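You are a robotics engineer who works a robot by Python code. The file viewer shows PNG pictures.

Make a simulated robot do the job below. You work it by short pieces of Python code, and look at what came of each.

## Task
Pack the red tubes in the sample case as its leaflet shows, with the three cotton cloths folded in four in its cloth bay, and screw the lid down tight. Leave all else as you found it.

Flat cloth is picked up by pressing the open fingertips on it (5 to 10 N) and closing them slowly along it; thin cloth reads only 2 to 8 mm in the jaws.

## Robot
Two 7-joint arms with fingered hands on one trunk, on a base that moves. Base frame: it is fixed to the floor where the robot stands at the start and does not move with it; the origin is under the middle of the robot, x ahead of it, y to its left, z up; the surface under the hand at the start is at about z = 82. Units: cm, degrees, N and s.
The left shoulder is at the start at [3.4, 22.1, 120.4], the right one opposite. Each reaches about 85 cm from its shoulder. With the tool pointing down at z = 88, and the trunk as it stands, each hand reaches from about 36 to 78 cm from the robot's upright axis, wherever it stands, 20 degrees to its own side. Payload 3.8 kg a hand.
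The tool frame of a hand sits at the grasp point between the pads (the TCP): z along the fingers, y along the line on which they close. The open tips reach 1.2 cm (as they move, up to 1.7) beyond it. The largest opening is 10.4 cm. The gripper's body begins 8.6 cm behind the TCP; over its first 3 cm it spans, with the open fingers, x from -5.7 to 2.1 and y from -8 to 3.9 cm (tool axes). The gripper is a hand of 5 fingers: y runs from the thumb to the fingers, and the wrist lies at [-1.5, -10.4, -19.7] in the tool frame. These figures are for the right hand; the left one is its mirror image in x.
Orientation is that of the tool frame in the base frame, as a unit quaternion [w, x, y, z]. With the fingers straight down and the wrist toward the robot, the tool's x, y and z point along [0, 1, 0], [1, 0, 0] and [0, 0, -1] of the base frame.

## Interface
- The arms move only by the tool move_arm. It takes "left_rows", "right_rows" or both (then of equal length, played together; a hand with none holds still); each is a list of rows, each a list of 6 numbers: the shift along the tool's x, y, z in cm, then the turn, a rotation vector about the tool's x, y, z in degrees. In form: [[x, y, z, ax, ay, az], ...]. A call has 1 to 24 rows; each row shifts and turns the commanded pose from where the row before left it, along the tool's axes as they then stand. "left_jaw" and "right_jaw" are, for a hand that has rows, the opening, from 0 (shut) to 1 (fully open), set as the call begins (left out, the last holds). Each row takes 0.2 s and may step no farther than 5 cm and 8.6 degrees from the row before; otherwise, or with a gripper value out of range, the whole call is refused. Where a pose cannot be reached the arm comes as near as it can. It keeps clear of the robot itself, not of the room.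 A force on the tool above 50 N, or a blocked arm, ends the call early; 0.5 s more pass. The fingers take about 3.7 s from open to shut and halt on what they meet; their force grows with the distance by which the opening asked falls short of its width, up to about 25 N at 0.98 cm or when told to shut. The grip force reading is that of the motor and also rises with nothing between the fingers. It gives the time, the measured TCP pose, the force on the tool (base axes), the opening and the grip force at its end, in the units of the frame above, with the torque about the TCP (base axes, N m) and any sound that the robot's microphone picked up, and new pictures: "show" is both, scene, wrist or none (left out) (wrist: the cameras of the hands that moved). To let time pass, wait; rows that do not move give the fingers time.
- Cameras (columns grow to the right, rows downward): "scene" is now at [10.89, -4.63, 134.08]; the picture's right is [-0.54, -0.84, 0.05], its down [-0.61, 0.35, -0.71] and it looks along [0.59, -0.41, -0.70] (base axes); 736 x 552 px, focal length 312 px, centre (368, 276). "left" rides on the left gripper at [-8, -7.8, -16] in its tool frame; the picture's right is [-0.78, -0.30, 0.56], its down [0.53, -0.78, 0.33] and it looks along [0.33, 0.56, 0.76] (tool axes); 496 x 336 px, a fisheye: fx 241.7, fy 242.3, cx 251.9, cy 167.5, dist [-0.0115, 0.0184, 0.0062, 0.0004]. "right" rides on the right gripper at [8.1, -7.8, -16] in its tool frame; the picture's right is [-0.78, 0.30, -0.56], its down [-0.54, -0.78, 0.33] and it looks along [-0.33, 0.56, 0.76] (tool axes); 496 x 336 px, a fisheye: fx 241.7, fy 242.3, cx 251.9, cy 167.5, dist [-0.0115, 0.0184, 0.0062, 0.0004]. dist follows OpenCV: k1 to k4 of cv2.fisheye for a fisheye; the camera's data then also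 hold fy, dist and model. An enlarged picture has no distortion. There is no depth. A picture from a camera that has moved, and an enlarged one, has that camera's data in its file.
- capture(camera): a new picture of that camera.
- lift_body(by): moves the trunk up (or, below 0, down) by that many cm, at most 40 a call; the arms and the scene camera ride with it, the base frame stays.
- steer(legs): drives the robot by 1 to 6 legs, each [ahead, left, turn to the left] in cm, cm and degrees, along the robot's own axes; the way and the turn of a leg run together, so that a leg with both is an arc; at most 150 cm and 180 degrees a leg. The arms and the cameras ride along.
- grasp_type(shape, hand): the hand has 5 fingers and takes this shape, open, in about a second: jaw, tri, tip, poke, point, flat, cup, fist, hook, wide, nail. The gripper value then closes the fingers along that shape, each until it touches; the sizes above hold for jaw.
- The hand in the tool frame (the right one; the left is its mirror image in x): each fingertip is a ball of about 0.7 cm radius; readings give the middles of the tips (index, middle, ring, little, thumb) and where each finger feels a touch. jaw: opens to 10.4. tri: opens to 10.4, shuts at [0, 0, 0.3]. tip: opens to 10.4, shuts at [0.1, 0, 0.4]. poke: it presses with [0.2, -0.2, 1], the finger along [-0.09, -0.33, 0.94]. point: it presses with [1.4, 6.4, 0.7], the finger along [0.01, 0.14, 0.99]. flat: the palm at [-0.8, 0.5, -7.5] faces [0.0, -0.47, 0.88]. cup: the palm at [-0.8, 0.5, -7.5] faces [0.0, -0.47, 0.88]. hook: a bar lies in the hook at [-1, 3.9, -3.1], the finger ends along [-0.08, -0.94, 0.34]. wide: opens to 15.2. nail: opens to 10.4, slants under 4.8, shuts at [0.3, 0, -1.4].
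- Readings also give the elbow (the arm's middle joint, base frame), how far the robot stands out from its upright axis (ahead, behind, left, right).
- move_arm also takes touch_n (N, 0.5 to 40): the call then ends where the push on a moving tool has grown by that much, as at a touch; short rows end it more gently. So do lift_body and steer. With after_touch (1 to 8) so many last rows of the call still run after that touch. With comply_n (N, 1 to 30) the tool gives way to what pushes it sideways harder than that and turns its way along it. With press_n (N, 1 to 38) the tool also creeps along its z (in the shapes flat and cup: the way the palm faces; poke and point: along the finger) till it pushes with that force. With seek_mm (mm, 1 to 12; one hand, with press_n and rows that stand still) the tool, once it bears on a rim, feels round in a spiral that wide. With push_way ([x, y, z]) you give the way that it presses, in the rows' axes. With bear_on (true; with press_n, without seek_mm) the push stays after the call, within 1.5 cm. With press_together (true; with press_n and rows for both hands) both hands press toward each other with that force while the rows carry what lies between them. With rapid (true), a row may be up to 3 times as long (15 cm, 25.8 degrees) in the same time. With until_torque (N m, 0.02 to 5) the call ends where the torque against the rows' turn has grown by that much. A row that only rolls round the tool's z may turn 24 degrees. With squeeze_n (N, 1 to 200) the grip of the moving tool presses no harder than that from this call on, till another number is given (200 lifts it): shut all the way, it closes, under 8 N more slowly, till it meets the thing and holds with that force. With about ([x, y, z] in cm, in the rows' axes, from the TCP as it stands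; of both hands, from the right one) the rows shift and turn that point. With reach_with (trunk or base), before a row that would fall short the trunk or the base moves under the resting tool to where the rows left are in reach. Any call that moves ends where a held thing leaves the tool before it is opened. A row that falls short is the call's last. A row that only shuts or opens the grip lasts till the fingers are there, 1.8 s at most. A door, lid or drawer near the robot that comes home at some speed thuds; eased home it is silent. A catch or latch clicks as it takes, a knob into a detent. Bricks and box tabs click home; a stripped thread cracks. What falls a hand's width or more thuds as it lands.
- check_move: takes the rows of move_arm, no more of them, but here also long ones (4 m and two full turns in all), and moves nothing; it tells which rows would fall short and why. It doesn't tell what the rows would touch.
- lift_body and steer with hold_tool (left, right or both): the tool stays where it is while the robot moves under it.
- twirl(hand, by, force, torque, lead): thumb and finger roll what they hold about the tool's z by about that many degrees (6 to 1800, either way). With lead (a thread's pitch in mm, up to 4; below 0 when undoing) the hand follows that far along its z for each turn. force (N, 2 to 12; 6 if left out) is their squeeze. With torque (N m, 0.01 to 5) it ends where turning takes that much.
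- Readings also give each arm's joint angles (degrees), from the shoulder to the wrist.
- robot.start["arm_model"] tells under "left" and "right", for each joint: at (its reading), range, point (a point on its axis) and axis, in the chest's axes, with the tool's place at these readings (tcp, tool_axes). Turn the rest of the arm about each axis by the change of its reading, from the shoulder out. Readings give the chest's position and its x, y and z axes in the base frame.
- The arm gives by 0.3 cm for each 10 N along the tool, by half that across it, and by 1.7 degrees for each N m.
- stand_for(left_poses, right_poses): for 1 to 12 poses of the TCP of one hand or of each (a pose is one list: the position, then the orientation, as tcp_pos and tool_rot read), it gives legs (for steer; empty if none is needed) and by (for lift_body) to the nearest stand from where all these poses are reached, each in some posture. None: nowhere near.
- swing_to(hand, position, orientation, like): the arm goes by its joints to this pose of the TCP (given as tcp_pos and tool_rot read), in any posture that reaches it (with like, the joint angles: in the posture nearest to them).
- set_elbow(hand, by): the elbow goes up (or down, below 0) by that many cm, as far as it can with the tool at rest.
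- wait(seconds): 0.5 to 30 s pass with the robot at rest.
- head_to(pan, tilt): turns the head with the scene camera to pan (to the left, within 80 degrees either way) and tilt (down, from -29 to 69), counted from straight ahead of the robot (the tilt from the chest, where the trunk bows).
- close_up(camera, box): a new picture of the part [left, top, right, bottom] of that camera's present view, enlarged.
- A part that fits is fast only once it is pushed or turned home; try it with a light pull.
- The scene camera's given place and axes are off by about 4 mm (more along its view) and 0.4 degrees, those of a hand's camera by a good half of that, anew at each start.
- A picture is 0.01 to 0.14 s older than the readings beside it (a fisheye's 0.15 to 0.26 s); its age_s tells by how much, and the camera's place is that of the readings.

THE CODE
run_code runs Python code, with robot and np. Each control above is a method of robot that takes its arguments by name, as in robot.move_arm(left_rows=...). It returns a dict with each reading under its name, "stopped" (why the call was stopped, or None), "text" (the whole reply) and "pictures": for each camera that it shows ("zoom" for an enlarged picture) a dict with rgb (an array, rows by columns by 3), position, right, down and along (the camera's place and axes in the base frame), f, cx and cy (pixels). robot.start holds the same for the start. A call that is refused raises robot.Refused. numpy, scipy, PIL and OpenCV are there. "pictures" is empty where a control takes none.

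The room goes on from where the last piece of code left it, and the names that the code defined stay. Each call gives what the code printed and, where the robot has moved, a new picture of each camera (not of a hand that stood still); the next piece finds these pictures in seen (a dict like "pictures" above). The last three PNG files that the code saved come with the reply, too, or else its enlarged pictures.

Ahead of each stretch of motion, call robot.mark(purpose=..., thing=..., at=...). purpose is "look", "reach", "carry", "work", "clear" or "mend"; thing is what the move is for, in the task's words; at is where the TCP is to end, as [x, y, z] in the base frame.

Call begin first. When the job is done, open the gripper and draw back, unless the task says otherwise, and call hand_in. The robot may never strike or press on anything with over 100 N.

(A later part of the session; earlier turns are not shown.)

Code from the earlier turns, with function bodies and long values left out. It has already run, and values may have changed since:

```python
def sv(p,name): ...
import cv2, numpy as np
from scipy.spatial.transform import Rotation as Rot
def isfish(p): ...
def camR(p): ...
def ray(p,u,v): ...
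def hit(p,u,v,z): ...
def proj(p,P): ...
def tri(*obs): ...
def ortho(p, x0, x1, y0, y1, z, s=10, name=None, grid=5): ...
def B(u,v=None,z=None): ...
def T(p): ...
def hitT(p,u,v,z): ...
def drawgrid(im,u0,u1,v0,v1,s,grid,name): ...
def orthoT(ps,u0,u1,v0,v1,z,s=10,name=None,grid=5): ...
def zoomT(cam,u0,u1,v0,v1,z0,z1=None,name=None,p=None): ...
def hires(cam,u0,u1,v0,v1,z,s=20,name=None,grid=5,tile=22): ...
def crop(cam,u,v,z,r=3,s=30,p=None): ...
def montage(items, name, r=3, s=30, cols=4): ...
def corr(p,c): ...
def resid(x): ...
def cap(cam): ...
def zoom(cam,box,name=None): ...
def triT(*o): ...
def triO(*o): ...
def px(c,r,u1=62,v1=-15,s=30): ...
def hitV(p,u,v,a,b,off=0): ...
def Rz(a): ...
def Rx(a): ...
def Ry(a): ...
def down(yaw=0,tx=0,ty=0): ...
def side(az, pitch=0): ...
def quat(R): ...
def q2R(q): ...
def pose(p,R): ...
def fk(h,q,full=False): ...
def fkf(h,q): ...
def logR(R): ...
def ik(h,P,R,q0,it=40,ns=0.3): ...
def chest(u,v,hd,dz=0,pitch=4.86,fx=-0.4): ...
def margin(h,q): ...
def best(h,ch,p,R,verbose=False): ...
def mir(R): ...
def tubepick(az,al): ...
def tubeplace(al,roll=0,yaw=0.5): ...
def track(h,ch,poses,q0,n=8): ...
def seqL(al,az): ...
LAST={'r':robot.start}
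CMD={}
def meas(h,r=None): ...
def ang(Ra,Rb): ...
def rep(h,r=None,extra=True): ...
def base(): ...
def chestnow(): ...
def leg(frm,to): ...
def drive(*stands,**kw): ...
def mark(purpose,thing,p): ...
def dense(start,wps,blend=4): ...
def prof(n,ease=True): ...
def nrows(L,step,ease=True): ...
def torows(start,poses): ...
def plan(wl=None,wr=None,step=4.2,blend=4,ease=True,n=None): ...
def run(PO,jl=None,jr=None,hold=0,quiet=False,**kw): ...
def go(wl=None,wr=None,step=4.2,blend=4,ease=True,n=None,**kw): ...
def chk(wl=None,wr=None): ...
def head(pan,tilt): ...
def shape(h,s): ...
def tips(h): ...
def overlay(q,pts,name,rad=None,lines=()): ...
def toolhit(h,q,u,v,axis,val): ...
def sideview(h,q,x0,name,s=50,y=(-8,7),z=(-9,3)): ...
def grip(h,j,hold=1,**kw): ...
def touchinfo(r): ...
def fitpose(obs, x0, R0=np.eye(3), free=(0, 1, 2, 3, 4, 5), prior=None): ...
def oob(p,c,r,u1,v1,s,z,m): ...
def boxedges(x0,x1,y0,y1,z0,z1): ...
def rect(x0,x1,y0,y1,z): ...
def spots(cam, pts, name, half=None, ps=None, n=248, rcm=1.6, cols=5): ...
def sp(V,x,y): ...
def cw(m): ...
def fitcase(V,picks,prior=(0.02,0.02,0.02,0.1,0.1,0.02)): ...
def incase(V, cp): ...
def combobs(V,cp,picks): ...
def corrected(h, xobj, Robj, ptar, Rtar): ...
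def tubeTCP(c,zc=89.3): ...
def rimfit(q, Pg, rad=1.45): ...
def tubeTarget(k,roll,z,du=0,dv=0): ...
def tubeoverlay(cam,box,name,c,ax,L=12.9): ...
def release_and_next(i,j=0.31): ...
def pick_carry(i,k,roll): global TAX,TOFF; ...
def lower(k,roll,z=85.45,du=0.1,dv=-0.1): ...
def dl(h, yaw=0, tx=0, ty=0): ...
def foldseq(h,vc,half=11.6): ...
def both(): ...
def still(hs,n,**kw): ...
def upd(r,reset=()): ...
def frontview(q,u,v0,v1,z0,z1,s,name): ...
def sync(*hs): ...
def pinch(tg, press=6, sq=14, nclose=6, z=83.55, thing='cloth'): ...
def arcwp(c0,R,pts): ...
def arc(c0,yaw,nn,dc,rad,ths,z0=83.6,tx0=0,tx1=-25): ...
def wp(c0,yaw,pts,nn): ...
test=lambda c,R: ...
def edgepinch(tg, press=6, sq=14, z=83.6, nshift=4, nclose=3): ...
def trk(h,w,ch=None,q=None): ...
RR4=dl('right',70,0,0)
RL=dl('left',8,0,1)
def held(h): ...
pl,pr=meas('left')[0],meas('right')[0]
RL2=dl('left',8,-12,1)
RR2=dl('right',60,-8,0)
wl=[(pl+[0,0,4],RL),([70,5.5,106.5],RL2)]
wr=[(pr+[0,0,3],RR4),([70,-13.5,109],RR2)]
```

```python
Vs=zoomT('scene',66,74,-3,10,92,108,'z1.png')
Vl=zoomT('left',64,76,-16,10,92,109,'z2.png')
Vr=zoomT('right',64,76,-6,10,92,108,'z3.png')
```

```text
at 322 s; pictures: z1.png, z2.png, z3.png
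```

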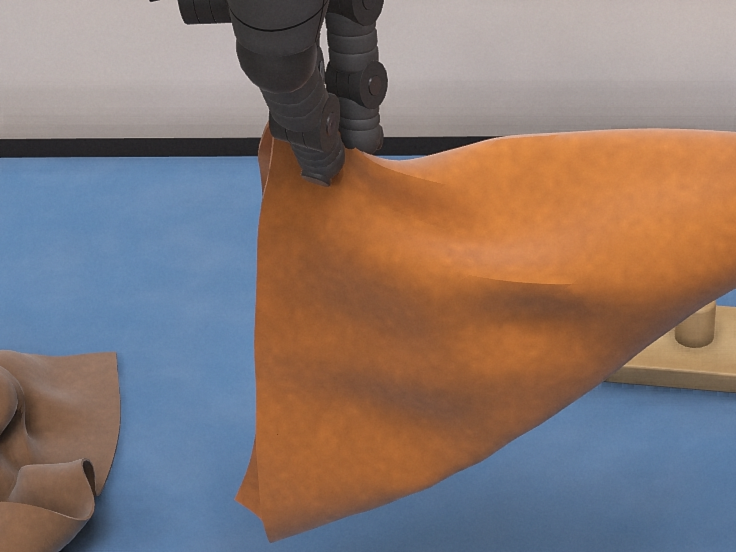

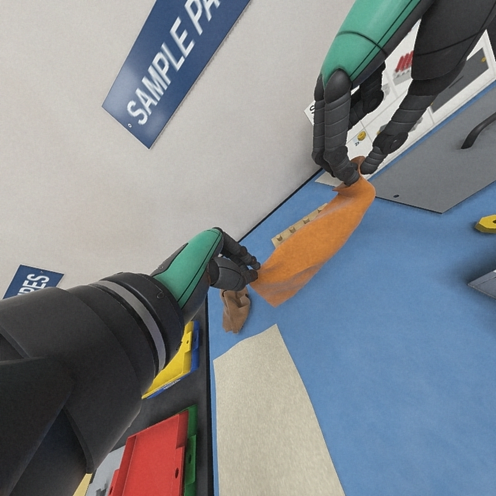

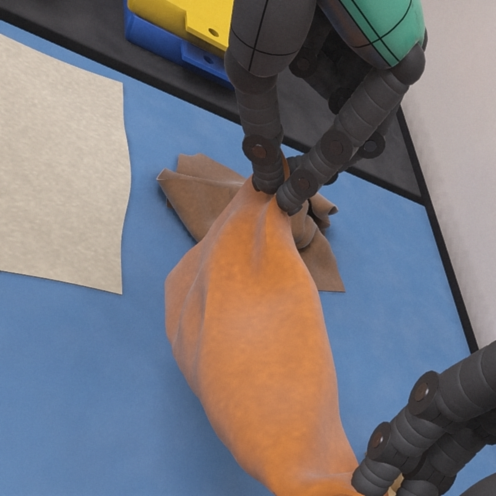

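```python
print(triT((Vs,270,540),(Vl,275,305)))
Vs2=zoomT('scene',67,73,-18,-7,103,112,'z1.png')
Vl2=zoom('left',[380,10,470,110],'z2.png')
Vr2=zoom('right',[170,140,290,250],'z3.png')
```

```text
(array([69.2 , 10.12, 89.26]), array([0.15, 0.15]))
at 322 s; pictures: z1.png, z2.png, z3.png
```

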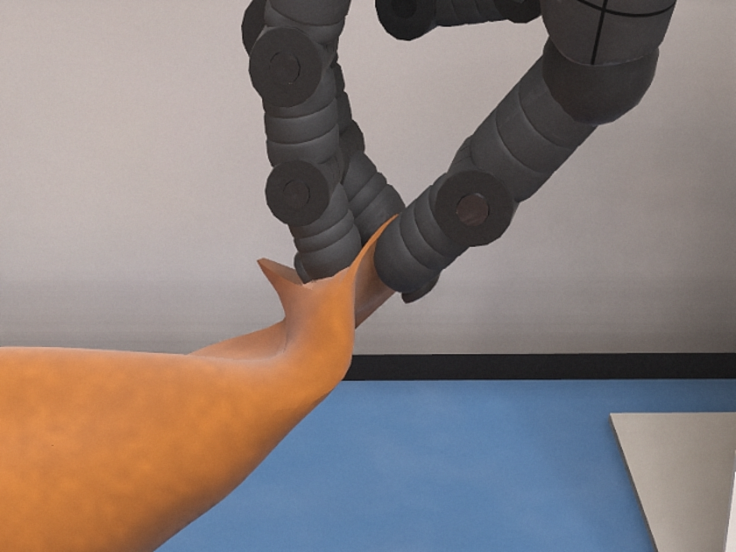

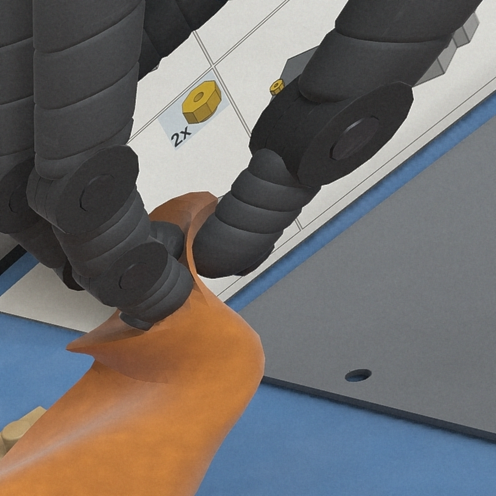

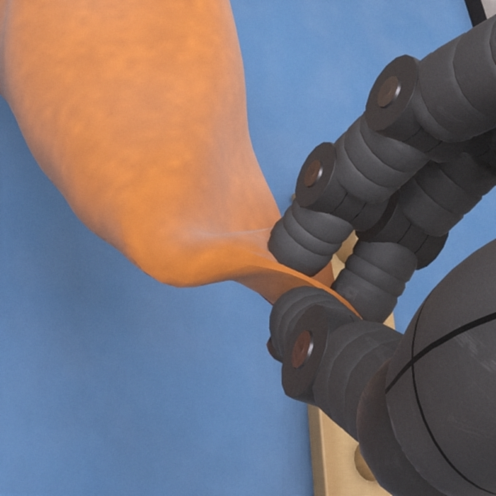

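```python
def fr(zdir,ydir):
    z=np.array(zdir,float); z/=np.linalg.norm(z); y=np.array(ydir,float); y-=z*(y@z); y/=np.linalg.norm(y)
    return np.column_stack([np.cross(y,z),y,z])
for p,yaw,tx,ty in [([58,-6,113],120,0,0),([58,-6,113],140,0,0),([58,-6,113],140,-15,20),([58,-6,113],140,-15,-20),([54,-8,113],150,-10,-20),([54,-8,113],150,-10,20)]:
    print(yaw,tx,ty,'z',dl('right',yaw,tx,ty)[:,2].round(2)); trk('right',[(p,dl('right',yaw,tx,ty))])
for p,zd,yd in [([60,1,91],[0,-.8,-.6],[1,0,0]),([60,1,91],[-.3,-.75,-.6],[1,-.4,0]),([56,-1,91],[-.5,-.6,-.6],[1,-.8,0])]:
    trk('left',[(p,fr(zd,yd))])
```

```text
120 0 0 z [ 0.  0. -1.]
right [ 58  -6 113] margin 15.2 err 0.0 elbow z 114.1 [  92.   20.  -63.   68.  113. -100.  -64.]
140 0 0 z [ 0.  0. -1.]
right [ 58  -6 113] margin 4.9 err 0.0 elbow z 114.2 [  97.   13.  -69.   56.  119. -110.  -85.]
140 -15 20 z [-0.41 -0.11 -0.91]
right [ 58  -6 113] margin 0.0 err 6.32 elbow z 114.5 [ 100.   -1.  -75.   30.  127. -115.  -87.]
140 -15 -20 z [ 0.03  0.42 -0.91]
right [ 58  -6 113] margin 14.2 err 0.0 elbow z 113.2 [  81.   22.  -49.   69.  119. -101.  -89.]
150 -10 -20 z [ 0.03  0.38 -0.93]
right [ 54  -8 113] margin 10.8 err 0.0 elbow z 113.2 [  82.   28.  -53.   79.  123. -104.  -92.]
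150 -10 20 z [-0.31 -0.21 -0.93]
right [ 54  -8 113] margin 0.0 err 7.08 elbow z 114.5 [ 106.    1.  -96.   34.  144. -115.  -94.]
left [60  1 91] margin 34.7 err 0.0 elbow z 105.9 [ 43.  53. -60. 108.  57. -24.  67.]
left [60  1 91] margin 42.0 err 0.0 elbow z 104.1 [ 44.  44. -52.  90. 104. -42.   9.]
left [56 -1 91] margin 42.3 err 0.0 elbow z 103.6 [ 47.  39. -52.  86. 109. -58.  -3.]
at 322 s; pictures: none, as the robot has not moved
```

```python
RRh=dl('right',132,-15,-20); RLs=fr([-0.1,-.75,-.65],[1,-0.13,0])
wl=[([66,6.5,101],dl('left',8,-5,-20)),([61,1.0,96],RLs)]; wr=[([65,-10,111],dl('right',96,-11,-10)),([60,-7,113],RRh)]
print(dl('left',8,-5,-20)[:,2])
chk(wl,wr)
mark('mend','orange cotton cloth',[61,1,96])
go(wl=wl,wr=wr,step=2.5,hold=1)
go(wl=[([61,1.3,96],RLs),([61.5,9,98],RLs)],step=1.5,jl=0.35,hold=3)
Vs=zoomT('scene',52,68,-14,8,82,114,'z1.png')
Vl=zoomT('left',52,68,-14,4,82,100,'z2.png')
```

```text
[ 0.13  0.33 -0.94]
every row is in reach
left fingertips at the last pose, as now bent (base frame): [[56.6, -22.6, 96.2], [57.4, -21.4, 94.6], [59.8, -15.7, 98.1], [60.3, -14.7, 97.4], [56.0, -21.4, 95.4]]
right fingertips at the last pose, as now bent (base frame): [[52.1, -27.9, 112.4], [53.9, -27.8, 113.0], [54.1, -30.8, 119.4], [55.2, -30.8, 120.1], [53.2, -29.3, 112.5]]
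left t 326.7 p [61.    0.97 95.71] dcmd [ 0.   -0.03 -0.29] 0.26 F [ 0.5  -0.45  0.3 ] gap 0.0 gf 14.4 stop None
   q [ 51.  52. -58. 106.  75. -34.  50.] elb [ 28.  40. 108.]
right t 326.7 p [ 60.09  -6.97 112.67] dcmd [ 0.09  0.03 -0.33] 0.47 F [ 0.07 -0.72  0.8 ] gap 0.88 gf 13.9 stop None
   q [  75.   20.  -39.   70.  109. -101.  -83.] elb [ 40. -35. 113.]
left t 329.0 p [61.42  8.95 97.66] dcmd [-0.08 -0.05 -0.34] 0.25 F [ 0.45 -0.58  0.1 ] gap 3.73 gf 0.1 stop None
   q [ 48.  62. -52. 104.  95. -36.  32.] elb [ 25.  43. 110.]
at 330 s; pictures: scene, right, left, z1.png, z2.png
```

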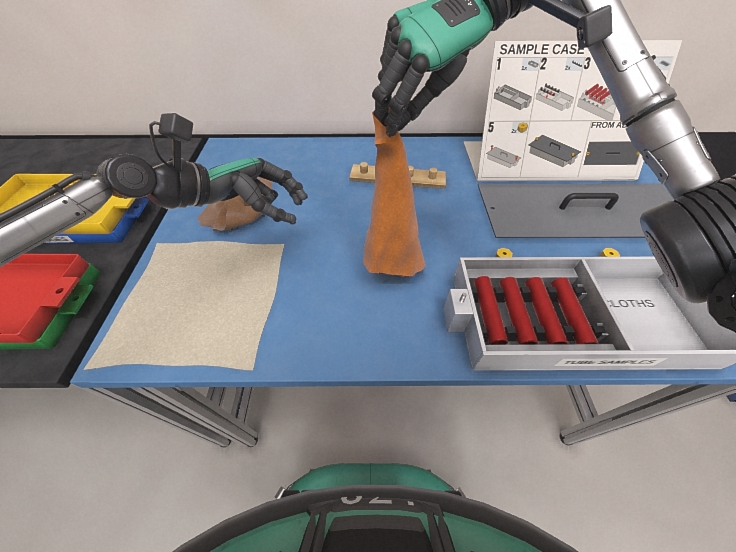

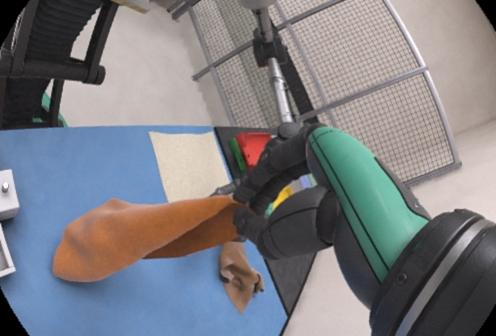

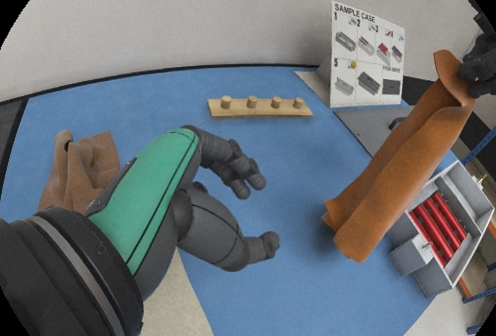

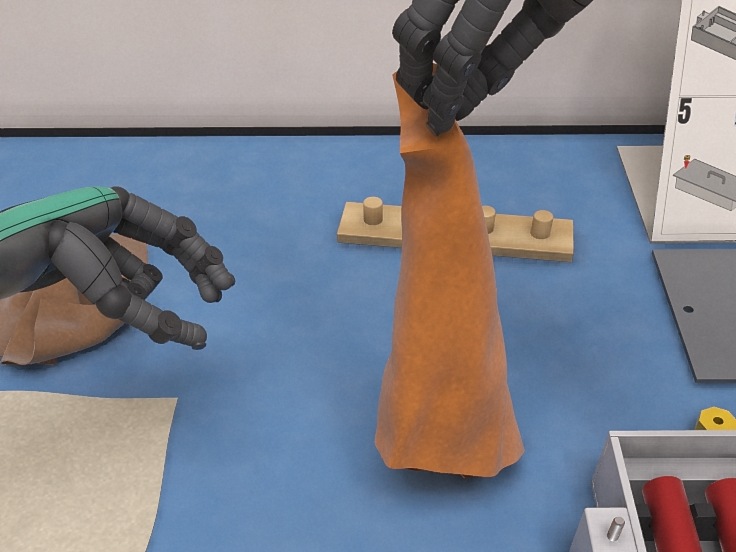

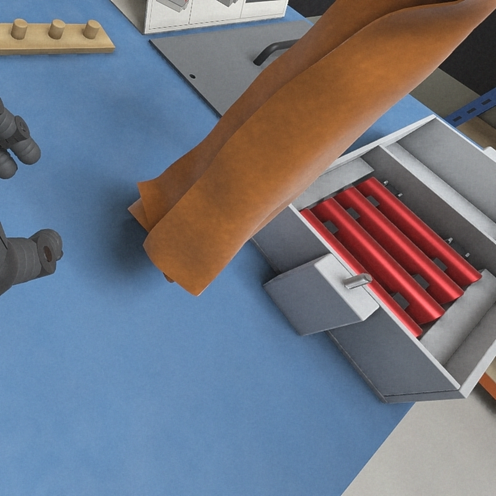

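```python
Vl=zoom('left',[305,170,405,275],'z2.png')
Vr=zoom('right',[40,170,260,310],'z3.png')
Vl3=zoom('left',[340,40,490,240],'z1.png')
print(T(Vl['position']).round(1),T(Vr['position']).round(1))
```

```text
[ 54.4  17.  114.5] [ 57.5 -23.5 122.5]
at 332 s; pictures: z2.png, z3.png, z1.png
```

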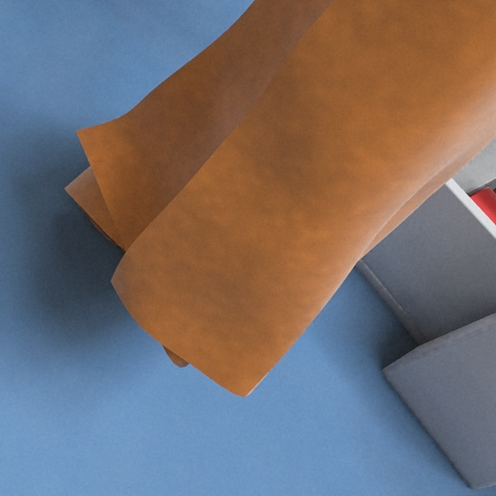

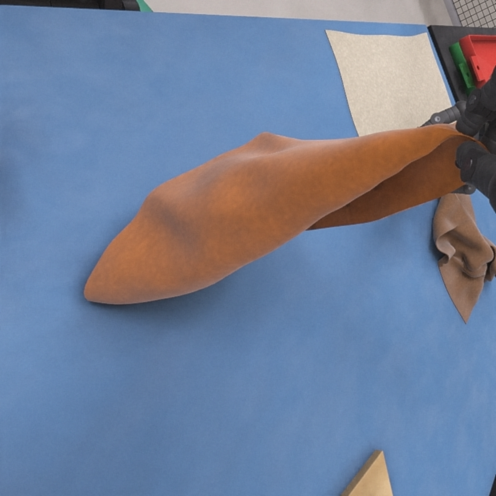

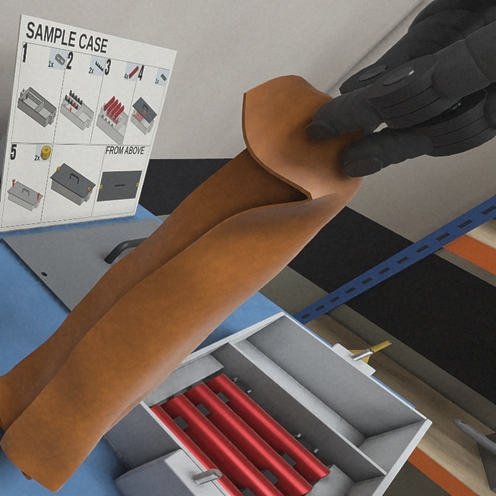

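```python
for z in (89,90,91): print('Bc',hitT(Vl,78,130,z).round(1),' bottom edge',hitT(Vl,125,250,z-1).round(1),' near layer',hitT(Vl,112,282,z-1).round(1),hitT(Vl,245,396,z-1).round(1))
print('edge up',hitT(Vl,125,112,92).round(1),hitT(Vl,190,55,95).round(1))
print('D',hitT(Vl,66,187,82.2).round(1))
print(triT((Vl,245,396),(Vs,385,468)))
for z in (91,93,96,100): print(z,hitT(Vr,310,230,z).round(1),hitT(Vr,390,218,z+6).round(1))
```

```text
Bc [63.2 -5.3 89. ]  bottom edge [58.8 -4.8 88. ]  near layer [58.  -3.5 88. ] [53.1 -5.7 88. ]
Bc [62.9 -4.4 90. ]  bottom edge [58.6 -4.  89. ]  near layer [57.8 -2.8 89. ] [53.1 -4.8 89. ]
Bc [62.5 -3.6 91. ]  bottom edge [58.4 -3.2 90. ]  near layer [57.7 -2.  90. ] [53.2 -4.  90. ]
edge up [62.3 -4.9 92. ] [62.4 -5.9 95. ]
D [63.2 -8.7 82.2]
(array([53.2 , -3.77, 90.26]), array([0.02, 0.02]))
91 [63.3 -3.2 91. ] [65.1  0.5 97. ]
93 [63.  -4.5 93. ] [64.5 -1.4 99. ]
96 [62.4 -6.5 96. ] [ 63.6  -4.2 102. ]
100 [ 61.7  -9.  100. ] [ 62.4  -8.  106. ]
at 332 s; pictures: none, as the robot has not moved
```

```python
RLg=fr([-0.55,-0.55,-0.62],[0.707,-0.707,0]); tg=np.array([61.3,-4.3,92.3])
pre=tg-6.5*RLg[:,2]
wl=[(pre,RLg)]
chk(wl+[(tg,RLg)],None); trk('left',wl+[(tg,RLg)])
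mark('mend','orange cotton cloth',tg)
Vl_a=Vl
go(wl=wl,step=2.5,hold=2)
Vl=zoomT('left',56,66,-9,0,88,96,'z2.png')
print(tips('left').round(1))
```

```text
every row is in reach
left fingertips at the last pose, as now bent (base frame): [[55.5, -29.4, 92.3], [56.5, -29.0, 91.0], [60.5, -23.8, 93.5], [61.5, -23.2, 93.0], [54.0, -24.4, 91.7]]
left [64.9 -0.7 96.4] margin 37.8 err 0.0 elbow z 105.8 [ 62.  21. -45.  54. 105. -77. -13.]
left [61.3 -4.3 92.3] margin 38.4 err 0.0 elbow z 103.2 [ 53.  20. -42.  64.  99. -72. -10.]
left t 334.3 p [64.92 -0.74 95.96] dcmd [ 0.02 -0.04 -0.39] 0.3 F [ 0.5  -0.98  0.6 ] gap 3.7 gf 0.0 stop None
   q [ 65.  23. -53.  53. 113. -74. -14.] elb [ 37.  27. 108.]
[[66.1 -3.1 96.4]
 [66.9 -2.5 95. ]
 [68.6  4.  97.5]
 [69.3  4.9 97. ]
 [62.8  1.  95.8]]
at 334 s; pictures: scene, left, z2.png
```

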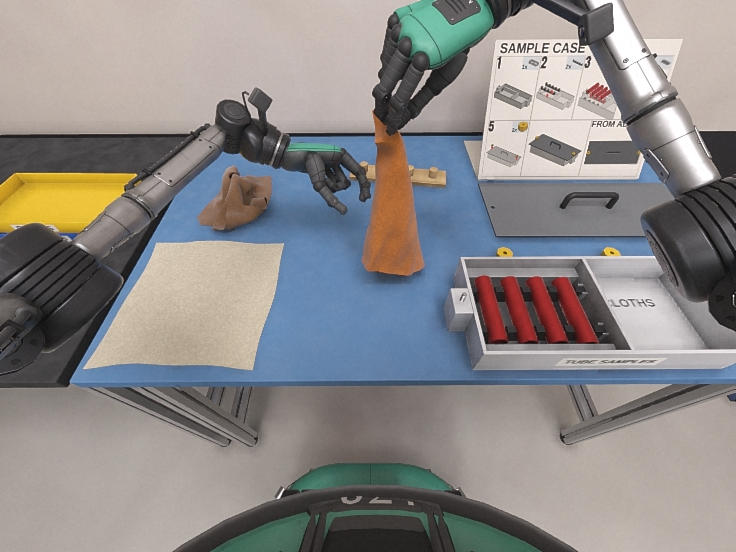

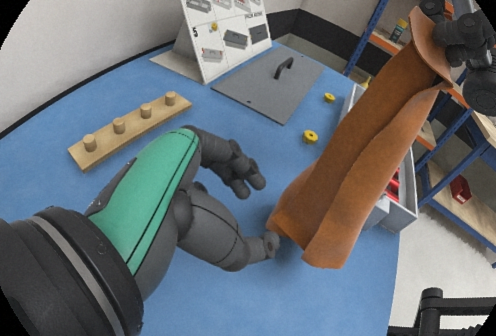

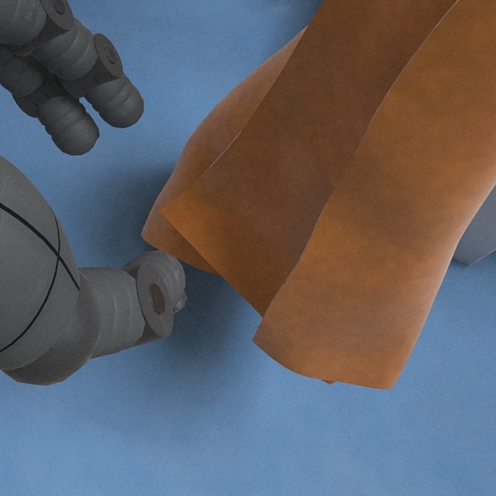

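```python
print('Bc',triT((Vl_a,78,130),(Vl,160,211)))
print('near corner',triT((Vl_a,112,282),(Vl,253,341)))
print('near fold',triT((Vl_a,245,396),(Vl,390,388)))
print('low',triT((Vl_a,66,187),(Vl,142,235)))
# bottom edge line and free edge line by planes
def plane(V,a,b):
    p=T(V['position']); d1=hitT(V,*a,85)-p; d2=hitT(V,*b,85)-p; n=np.cross(d1,d2); return n/np.linalg.norm(n)
d=np.cross(plane(Vl_a,(78,130),(125,250)),plane(Vl,(160,211),(263,317))); print('bottom dir',(d/np.linalg.norm(d)).round(2))
d=np.cross(plane(Vl_a,(78,130),(190,55)),plane(Vl,(160,211),(270,95))); print('edge dir',(d/np.linalg.norm(d)).round(2))
```

```text
Bc (array([63.17, -5.42, 89.11]), array([0.17, 0.17]))
near corner (array([57.88, -3.17, 88.54]), array([0.05, 0.05]))
near fold (array([53.23, -3.76, 90.08]), array([0.11, 0.11]))
low (array([62.92, -7.89, 83.26]), array([0., 0.]))
bottom dir [ 0.77 -0.51 -0.38]
edge dir [ 0.13  0.18 -0.98]
at 334 s; pictures: none, as the robot has not moved
```

```python
for z in (89.5,88.5,87.5,86.5): print(z,hitT(Vl,263,317,z).round(1),hitT(Vl_a,125,250,z).round(1),hitT(Vl,212,265,z).round(1),hitT(Vl_a,100,190,z).round(1))
# near layer's free edge: match by epipolar search
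def polyline(pts,n=200):
    pts=np.array(pts,float); t=np.r_[0,np.cumsum(np.linalg.norm(np.diff(pts,axis=0),axis=1))]; s=np.linspace(0,t[-1],n); return np.c_[np.interp(s,t,pts[:,0]),np.interp(s,t,pts[:,1])]
def match(Va,pa,Vb,poly):
    best=min(((triT((Va,*pa),(Vb,*q))) for q in polyline(poly)),key=lambda x:x[1].max()); return best[0].round(1),best[1].max().round(2)
ea=[(112,282),(127,248),(175,197),(240,122),(280,57),(330,5)]
for pb in [(262,320),(300,258),(330,197),(372,120),(410,60)]: print('near edge',match(Vl,pb,Vl_a,ea))
eb=[(78,130),(125,113),(165,80),(215,42),(250,5)]
for pb in [(200,177),(238,137),(270,92),(303,35)]: print('far edge',match(Vl,pb,Vl_a,eb))
V2=zoom('left',[285,205,335,275],'z3.png')
```

```text
89.5 [58.1 -3.7 89.5] [58.5 -3.6 89.5] [60.5 -4.5 89.5] [60.7 -4.1 89.5]
88.5 [57.8 -4.3 88.5] [58.7 -4.4 88.5] [60.3 -5.1 88.5] [61.  -5.  88.5]
87.5 [57.5 -5.  87.5] [58.9 -5.2 87.5] [60.1 -5.8 87.5] [61.2 -5.8 87.5]
86.5 [57.2 -5.6 86.5] [59.  -6.1 86.5] [59.9 -6.4 86.5] [61.5 -6.7 86.5]
near edge (array([58.4, -2.9, 90.7]), np.float64(0.0))
near edge (array([58.9, -3.5, 94. ]), np.float64(0.0))
near edge (array([59.4, -4.1, 96.5]), np.float64(0.01))
near edge (array([60.1, -4.3, 99.8]), np.float64(0.01))
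near edge (array([ 60.2,  -4.9, 101. ]), np.float64(0.48))
far edge (array([62.6, -6. , 91.7]), np.float64(0.0))
far edge (array([62.3, -6.1, 94.6]), np.float64(0.0))
far edge (array([62.3, -6.5, 96.8]), np.float64(0.0))
far edge (array([62.4, -7.4, 97.8]), np.float64(0.76))
at 334 s; pictures: z3.png
```

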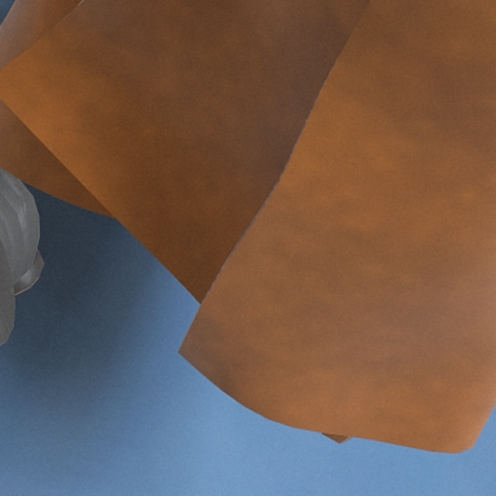

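```python
RLg=fr([-0.68,-0.39,-0.62],[0.5,-0.87,0])
wl=[([60.8,-1.6,93.8],RLg),([58.5,-2.9,92.3],RLg),([56.6,-2.8,91.5],RLg)]
chk(wl,None); trk('left',wl)
mark('mend','orange cotton cloth',wl[-1][0])
go(wl=wl,step=1.5,blend=1.5,jl=0.27,hold=2)
print(tips('left').round(1))
Vl=zoom('left',[215,160,335,280],'z2.png')
Vs=zoomT('scene',52,64,-10,4,87,98,'z1.png')
```

```text
every row is in reach
left fingertips at the last pose, as now bent (base frame): [[51.0, -26.2, 91.5], [52.1, -26.2, 90.1], [57.3, -22.1, 92.6], [58.4, -21.8, 92.1], [50.9, -21.0, 90.9]]
left [60.8 -1.6 93.8] margin 27.0 err 0.0 elbow z 107.1 [ 64.  16. -47.  46. 107. -88. -25.]
left [58.5 -2.9 92.3] margin 27.5 err 0.0 elbow z 104.9 [ 58.  18. -47.  55. 106. -85. -21.]
left [56.6 -2.8 91.5] margin 30.6 err 0.0 elbow z 103.6 [ 54.  21. -47.  63. 106. -83. -19.]
left t 337.0 p [56.64 -2.86 91.08] dcmd [ 0.04 -0.06 -0.42] 0.32 F [ 0.89 -0.61  0.4 ] gap 2.75 gf 0.0 stop None
   q [ 59.  24. -57.  62. 114. -78. -21.] elb [ 36.  28. 105.]
[[56.9 -5.1 91.5]
 [57.8 -4.5 90.1]
 [61.4  0.7 92.5]
 [62.2  1.4 92.1]
 [55.4 -1.1 90.9]]
at 338 s; pictures: scene, left, z2.png, z1.png
```

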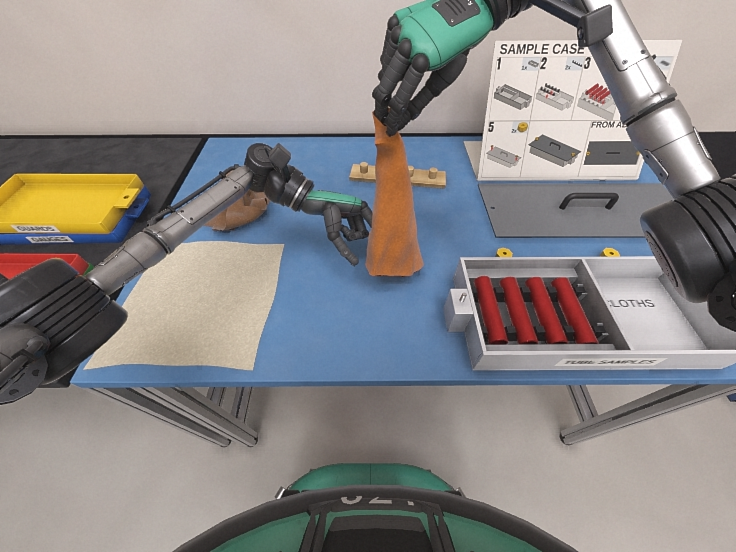

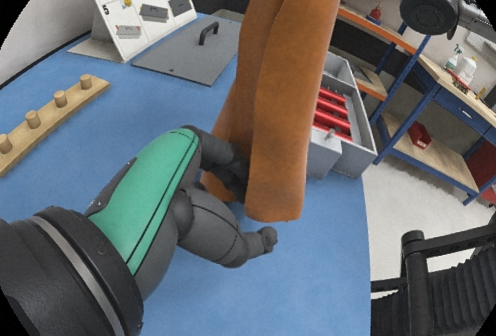

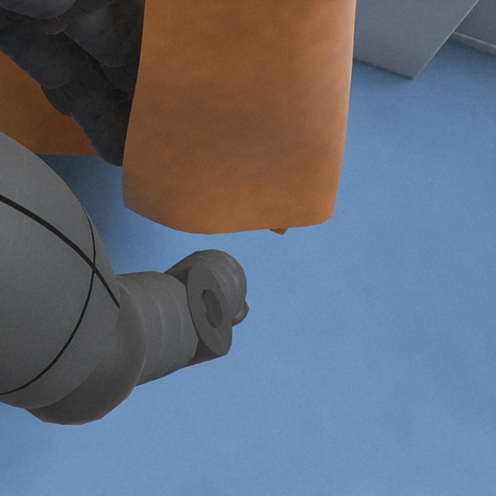

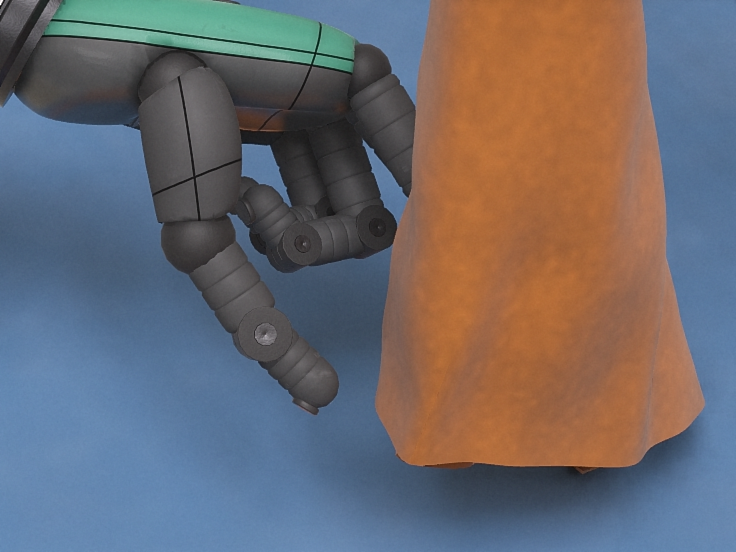

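```python
p=CMD['left'][0]+0.4*RLg[:,2]
run({'left':[(p,RLg)]*3},jl=0,squeeze_n=14); print(held('left'))
RL2=dl('left',6,-12,1); RR2=dl('right',6,-12,1)
def slerpR(A,Bm,t): return Rot.from_rotvec(logR(Bm@A.T)*t).as_matrix()@A
pr0=CMD['right'][0].copy(); pl0=CMD['left'][0].copy(); pr1=np.array([70,-13,109.3]); pl1=np.array([70,8.6,111.3])
d0=pl0-pr0; d1=pl1-pr1; wl=[];wr=[]
for t in (0.25,0.5,0.75,1):
    pr_=pr0+(pr1-pr0)*t; d=(1-t)*d0/np.linalg.norm(d0)+t*d1/np.linalg.norm(d1); d/=np.linalg.norm(d)
    L=np.linalg.norm(d1) if t==1 else 20.8
    wr.append((pr_,dl('right',132+(6-132)*t,-15+3*t,-20+21*t))); wl.append((pr_+d*L,slerpR(RLg,RL2,t)))
chk(wl,wr)
if held('left')>0.9:
    mark('mend','orange cotton cloth',pl1)
    go(wl=wl,wr=wr,step=3,hold=2)
    print(held('left'),held('right'))
    Vs=zoomT('scene',64,76,-20,14,82,112,'z1.png')
```

```text
left t 338.6 p [56.39 -2.95 90.85] dcmd [ 0.06  0.01 -0.4 ] 0.32 F [ 0.85 -0.52  0.2 ] gap 0.3 gf 0.0 stop None
   q [ 58.  25. -57.  63. 114. -78. -21.] elb [ 36.  28. 105.]
1.76
every row is in reach
left fingertips at the last pose, as now bent (base frame): [[68.1, -19.0, 110.6], [69.2, -17.6, 110.7], [67.7, -14.9, 116.1], [68.1, -13.8, 116.7], [67.3, -17.6, 110.4]]
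right fingertips at the last pose, as now bent (base frame): [[61.6, -37.6, 108.8], [60.7, -39.2, 108.9], [57.9, -40.1, 115.3], [57.3, -41.2, 115.7], [59.8, -37.7, 108.9]]
left t 345.1 p [ 70.04   8.59 110.95] dcmd [ 0.04 -0.01 -0.35] 0.28 F [ 0.45 -1.65 -0.5 ] gap 0.0 gf 14.9 stop None
   q [ 84.  42. -64. 100.  50. -75.  47.] elb [ 36.  36. 117.]
right t 345.1 p [ 70.05 -12.97 108.92] dcmd [ 0.05  0.03 -0.38] 0.36 F [-0.17  1.23  0.9 ] gap 0.75 gf 14.4 stop None
   q [ 71.  31. -51.  99.  37. -83.  44.] elb [ 37. -39. 112.]
-0.06 1.49
at 346 s; pictures: scene, right, left, z1.png
```

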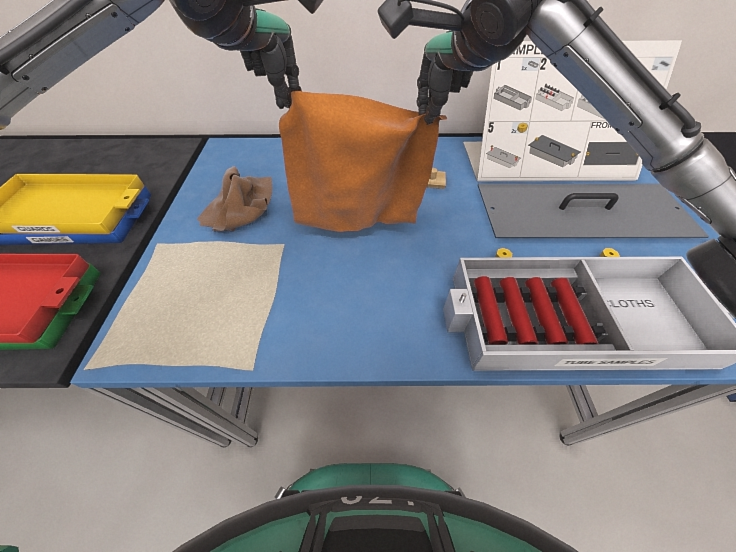

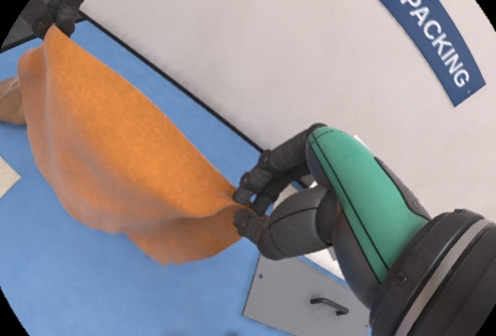

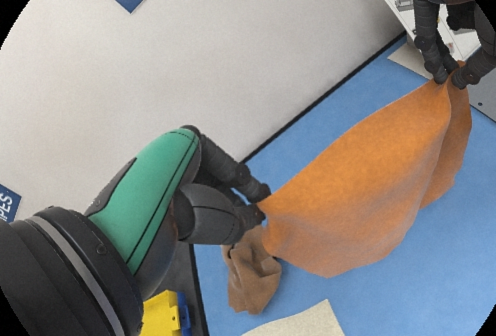

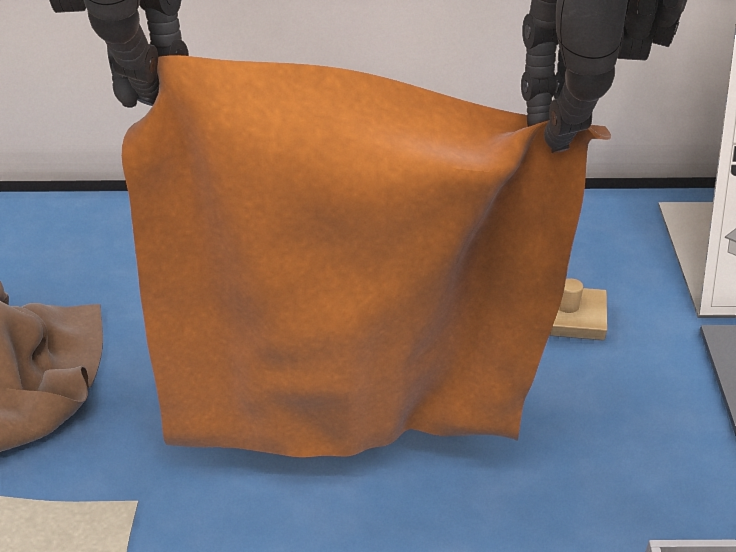

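```python
Vl=zoomT('left',64,76,-20,14,83,112,'z2.png'); Vr=zoomT('right',64,76,-20,14,83,112,'z3.png')
def hitU(V,x,y,u):
    p=T(V['position']); d=hitT(V,x,y,85)-p; return p+d*(u-p[0])/d[0]
for n,q in dict(BL=(164,441),BM=(320,457),B2=(408,430),BR=(519,439),H=(610,132),A=(124,145)).items(): print(n,[hitU(Vs,*q,u).round(1) for u in (67,70,73)])
both(); print(tips('left').round(1)); print(tips('right').round(1))
```

```text
BL [array([67. , 11.6, 88.6]), array([70. , 12.6, 85.8]), array([73. , 13.6, 82.9])]
BM [array([67. ,  0.8, 87.1]), array([70. ,  1.1, 84.2]), array([73. ,  1.4, 81.2])]
B2 [array([67. , -5.4, 89.7]), array([70. , -5.5, 86.9]), array([73. , -5.6, 84.1])]
BR [array([ 67. , -13.1,  88.9]), array([ 70. , -13.7,  86.1]), array([ 73. , -14.3,  83.2])]
H [array([ 67. , -15.2, 110. ]), array([ 70. , -15.9, 108.5]), array([ 73. , -16.6, 107. ])]
A [array([ 67. ,   9.6, 109.3]), array([ 70. ,  10.5, 107.8]), array([ 73. ,  11.4, 106.3])]
left [[-1.2, 0.16, 0.39], [1.17, -0.34, 0.14]] [0.12, -0.03, 0.09] None
right [[0.96, 0.96, 0.32], [-0.88, 0.82, 0.36]] [0.19, -0.6, 0.16] None
[[ 70.1   7.4 110.6]
 [ 69.9   9.8 110.7]
 [ 68.6  11.4 117.3]
 [ 68.5  12.6 117.7]
 [ 70.    8.7 110.9]]
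[[ 70.9 -11.9 108.8]
 [ 71.  -13.8 108.7]
 [ 68.6 -15.8 115.3]
 [ 68.5 -16.9 115.6]
 [ 69.5 -12.8 108.6]]
at 346 s; pictures: z2.png, z3.png
```

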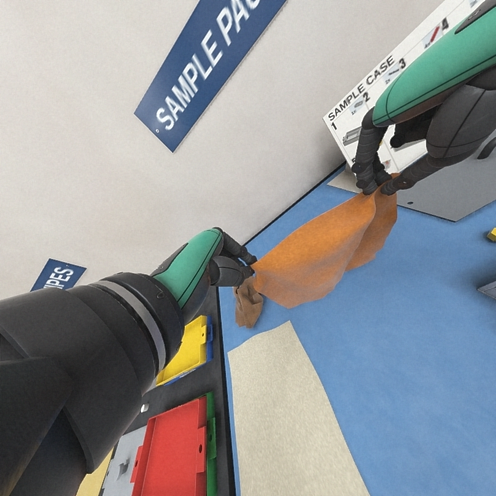

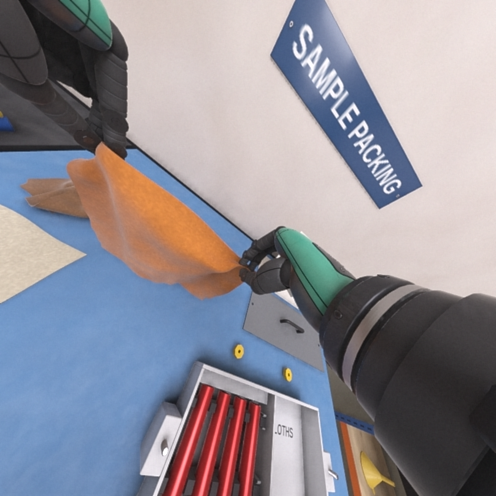

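```python
RLa=dl('left',8,-4,1); RRa=dl('right',8,-4,1); RLb=dl('left',10,5,1); RRb=dl('right',10,5,1)
pts=[(68.3,105.8,RL2,RR2),(62,102.4,RLa,RRa),(51.5,91.8,RLb,RRb)]
wl=[([u,8.2,z+2.3],a) for u,z,a,b in pts]; wr=[([u,-12.9,z],b) for u,z,a,b in pts]
trk('left',wl); trk('right',wr)
mark('work','orange cotton cloth',wr[-1][0])
go(wl=wl,wr=wr,step=1.8,hold=1)
hires('scene',48,76,-20,18,82.2,16,'top_now.png')
Vl=zoomT('left',50,72,-18,14,82,90,'z2.png'); Vr=zoomT('right',50,72,-18,14,82,90,'z3.png')
```

```text
left [ 68.3   8.2 108.1] margin 39.0 err 0.0 elbow z 117.3 [ 84.  45. -70. 105.  48. -72.  53.]
left [ 62.    8.2 104.7] margin 29.8 err 0.0 elbow z 117.4 [ 85.  51. -73. 114.  55. -76.  56.]
left [51.5  8.2 94.1] margin 14.6 err 0.0 elbow z 114.9 [ 75.  58. -81. 129.  49. -75.  64.]
right [ 68.3 -12.9 105.8] margin 32.9 err 0.0 elbow z 112.0 [ 75.  38. -62. 104.  39. -77.  53.]
right [ 62.  -12.9 102.4] margin 30.8 err 0.0 elbow z 113.4 [ 78.  44. -70. 113.  48. -79.  58.]
right [ 51.5 -12.9  91.8] margin 17.2 err 0.0 elbow z 112.5 [ 71.  51. -81. 127.  43. -77.  68.]
left t 350.1 p [51.47  8.22 93.8 ] dcmd [-0.03  0.02 -0.3 ] 0.26 F [ 0.19 -1.    0.2 ] gap 0.0 gf 13.7 stop None
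   q [ 67.  57. -72. 130.  47. -77.  62.] elb [ 29.  41. 113.]
right t 350.1 p [ 51.47 -12.89  91.53] dcmd [-0.03  0.01 -0.27] 0.71 F [-0.13  0.59  0.  ] gap 0.68 gf 13.9 stop None
   q [ 49.  46. -58. 127.  36. -87.  58.] elb [ 30. -45. 106.]
at 350 s; pictures: scene, right, left, top_now.png, z2.png, z3.png
```

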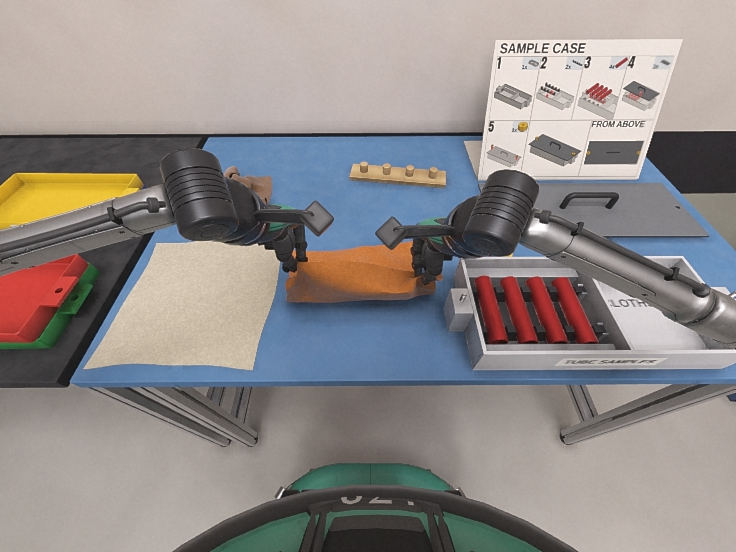

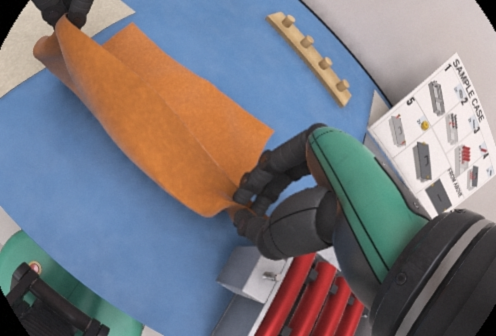

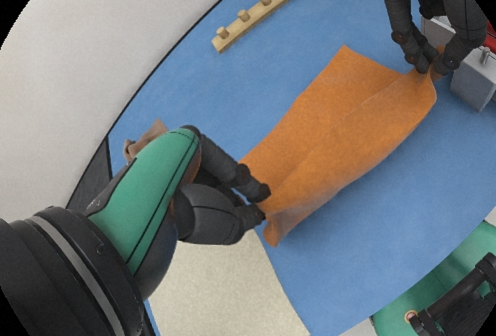

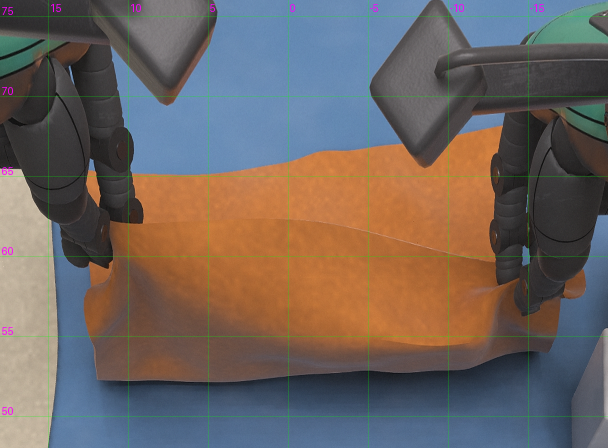

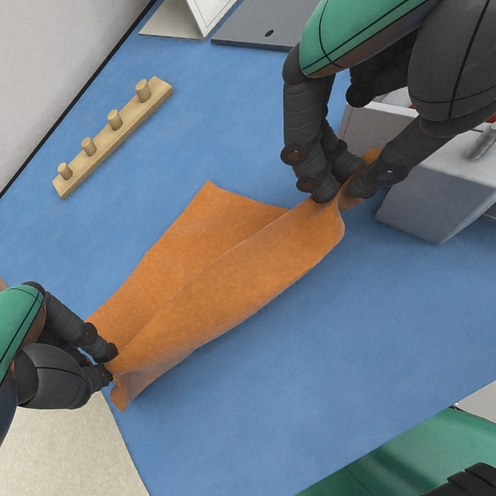

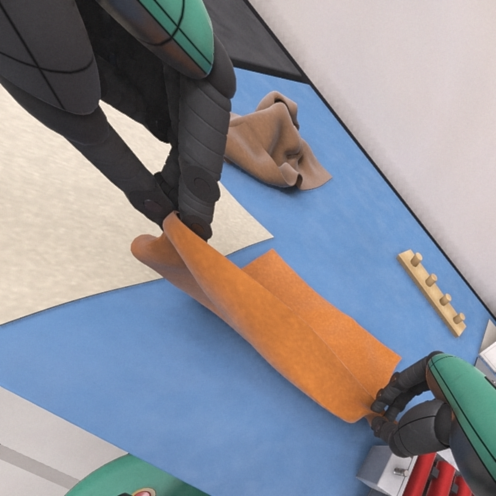

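```python
BR=hitT(Vl,208,180,82.15); BR2=hitT(Vr,402,358,82.15); BL=hitT(Vr,273,249,82.15); print(BR.round(1),BR2.round(1),BL.round(1),np.linalg.norm(BR-BL))
print(hitT(Vl,288,210,82.15).round(1),hitT(Vr,243,268,82.15).round(1))
print('A',triT((Vl,122,411),(Vr,131,246)))
Vs=zoomT('scene',48,56,4,16,86,97,'z1.png'); Vs2=zoomT('scene',48,56,-19,-7,84,95,'z2.png'); Vr2=zoomT('right',48,56,5,14,88,96,'z3.png')
```

```text
[ 68.  -13.8  82.2] [ 68.5 -13.7  82.2] [65.7 13.5 82.2] 27.40144819967873
[ 57.2 -15.   82.2] [59.5 12.6 82.2]
A (array([48.95,  9.42, 91.88]), array([0.21, 0.21]))
at 350 s; pictures: z1.png, z2.png, z3.png
```

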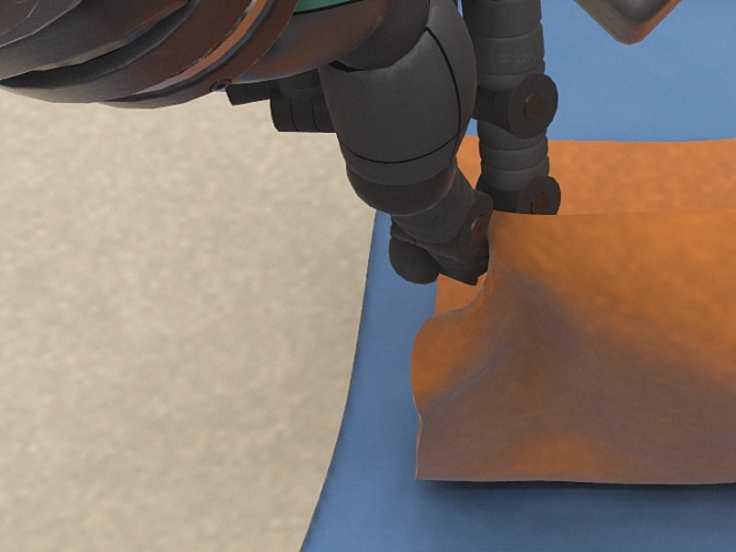

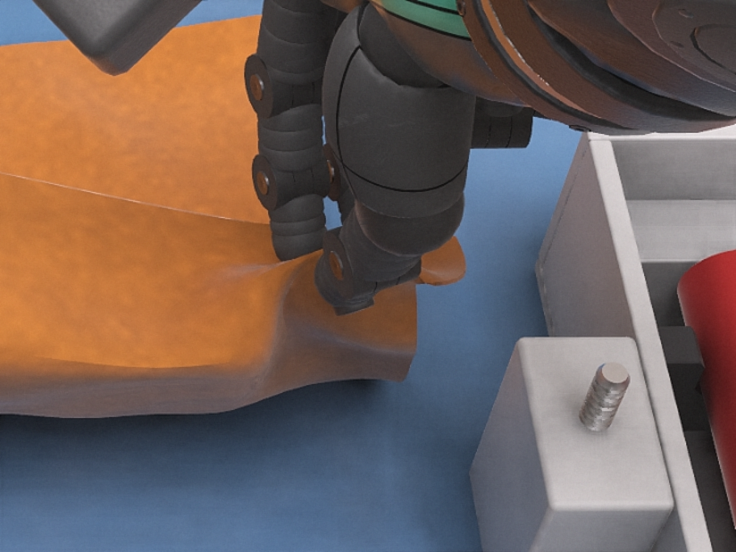

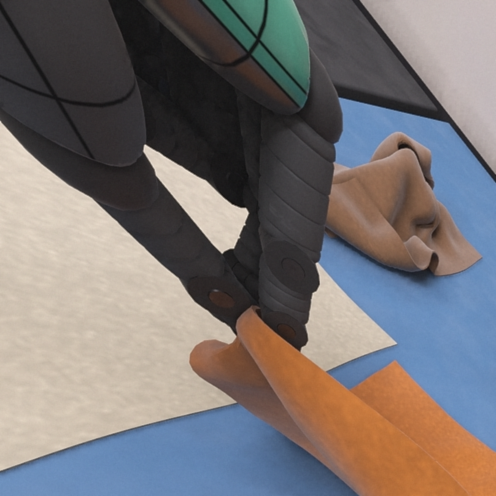

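```python
RLc=dl('left',3,12,1); RLd=dl('left',0,25,1); RRc=dl('right',8,-3,1); RRd=dl('right',7,-10,1)
wl=[([56,8.9,92],RLc),([60,9.5,87.6],RLd),([61.8,9.7,84.7],RLd)]
wr=[([55.5,-12.3,90],RRc),([59,-11.7,86.6],RRd),([60.9,-11.4,84.2],RRd)]
chk(wl,wr)
mark('work','orange cotton cloth',wr[-1][0])
go(wl=wl,wr=wr,step=1.5,hold=1)
hires('scene',48,72,-18,17,82.2,18,'top_now.png')
Vl=zoomT('left',50,70,-16,14,82,86,'z2.png'); Vr=zoomT('right',50,70,-16,14,82,86,'z3.png')
```

```text
every row is in reach
left fingertips at the last pose, as now bent (base frame): [[60.5, -15.0, 83.9], [61.0, -12.7, 84.3], [64.1, -12.4, 90.4], [64.7, -11.3, 90.9], [61.0, -13.8, 84.2]]
right fingertips at the last pose, as now bent (base frame): [[53.5, -32.7, 83.7], [52.7, -34.3, 83.7], [50.1, -35.3, 90.3], [49.7, -36.5, 90.7], [51.7, -32.9, 83.7]]
left t 353.3 p [61.77  9.69 84.34] dcmd [-0.03 -0.01 -0.36] 0.18 F [ 0.58 -0.63  0.4 ] gap 0.0 gf 13.7 stop None
   q [ 68.  36. -74.  83.  61. -78.  46.] elb [ 35.  33. 110.]
right t 353.3 p [ 60.8  -11.48  83.84] dcmd [-0.1  -0.08 -0.36] 0.68 F [-0.28  0.43  0.7 ] gap 0.55 gf 13.7 stop None
   q [ 44.  38. -64. 108.  12. -66.  62.] elb [ 29. -42. 102.]
at 353 s; pictures: scene, right, left, top_now.png, z2.png, z3.png
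```

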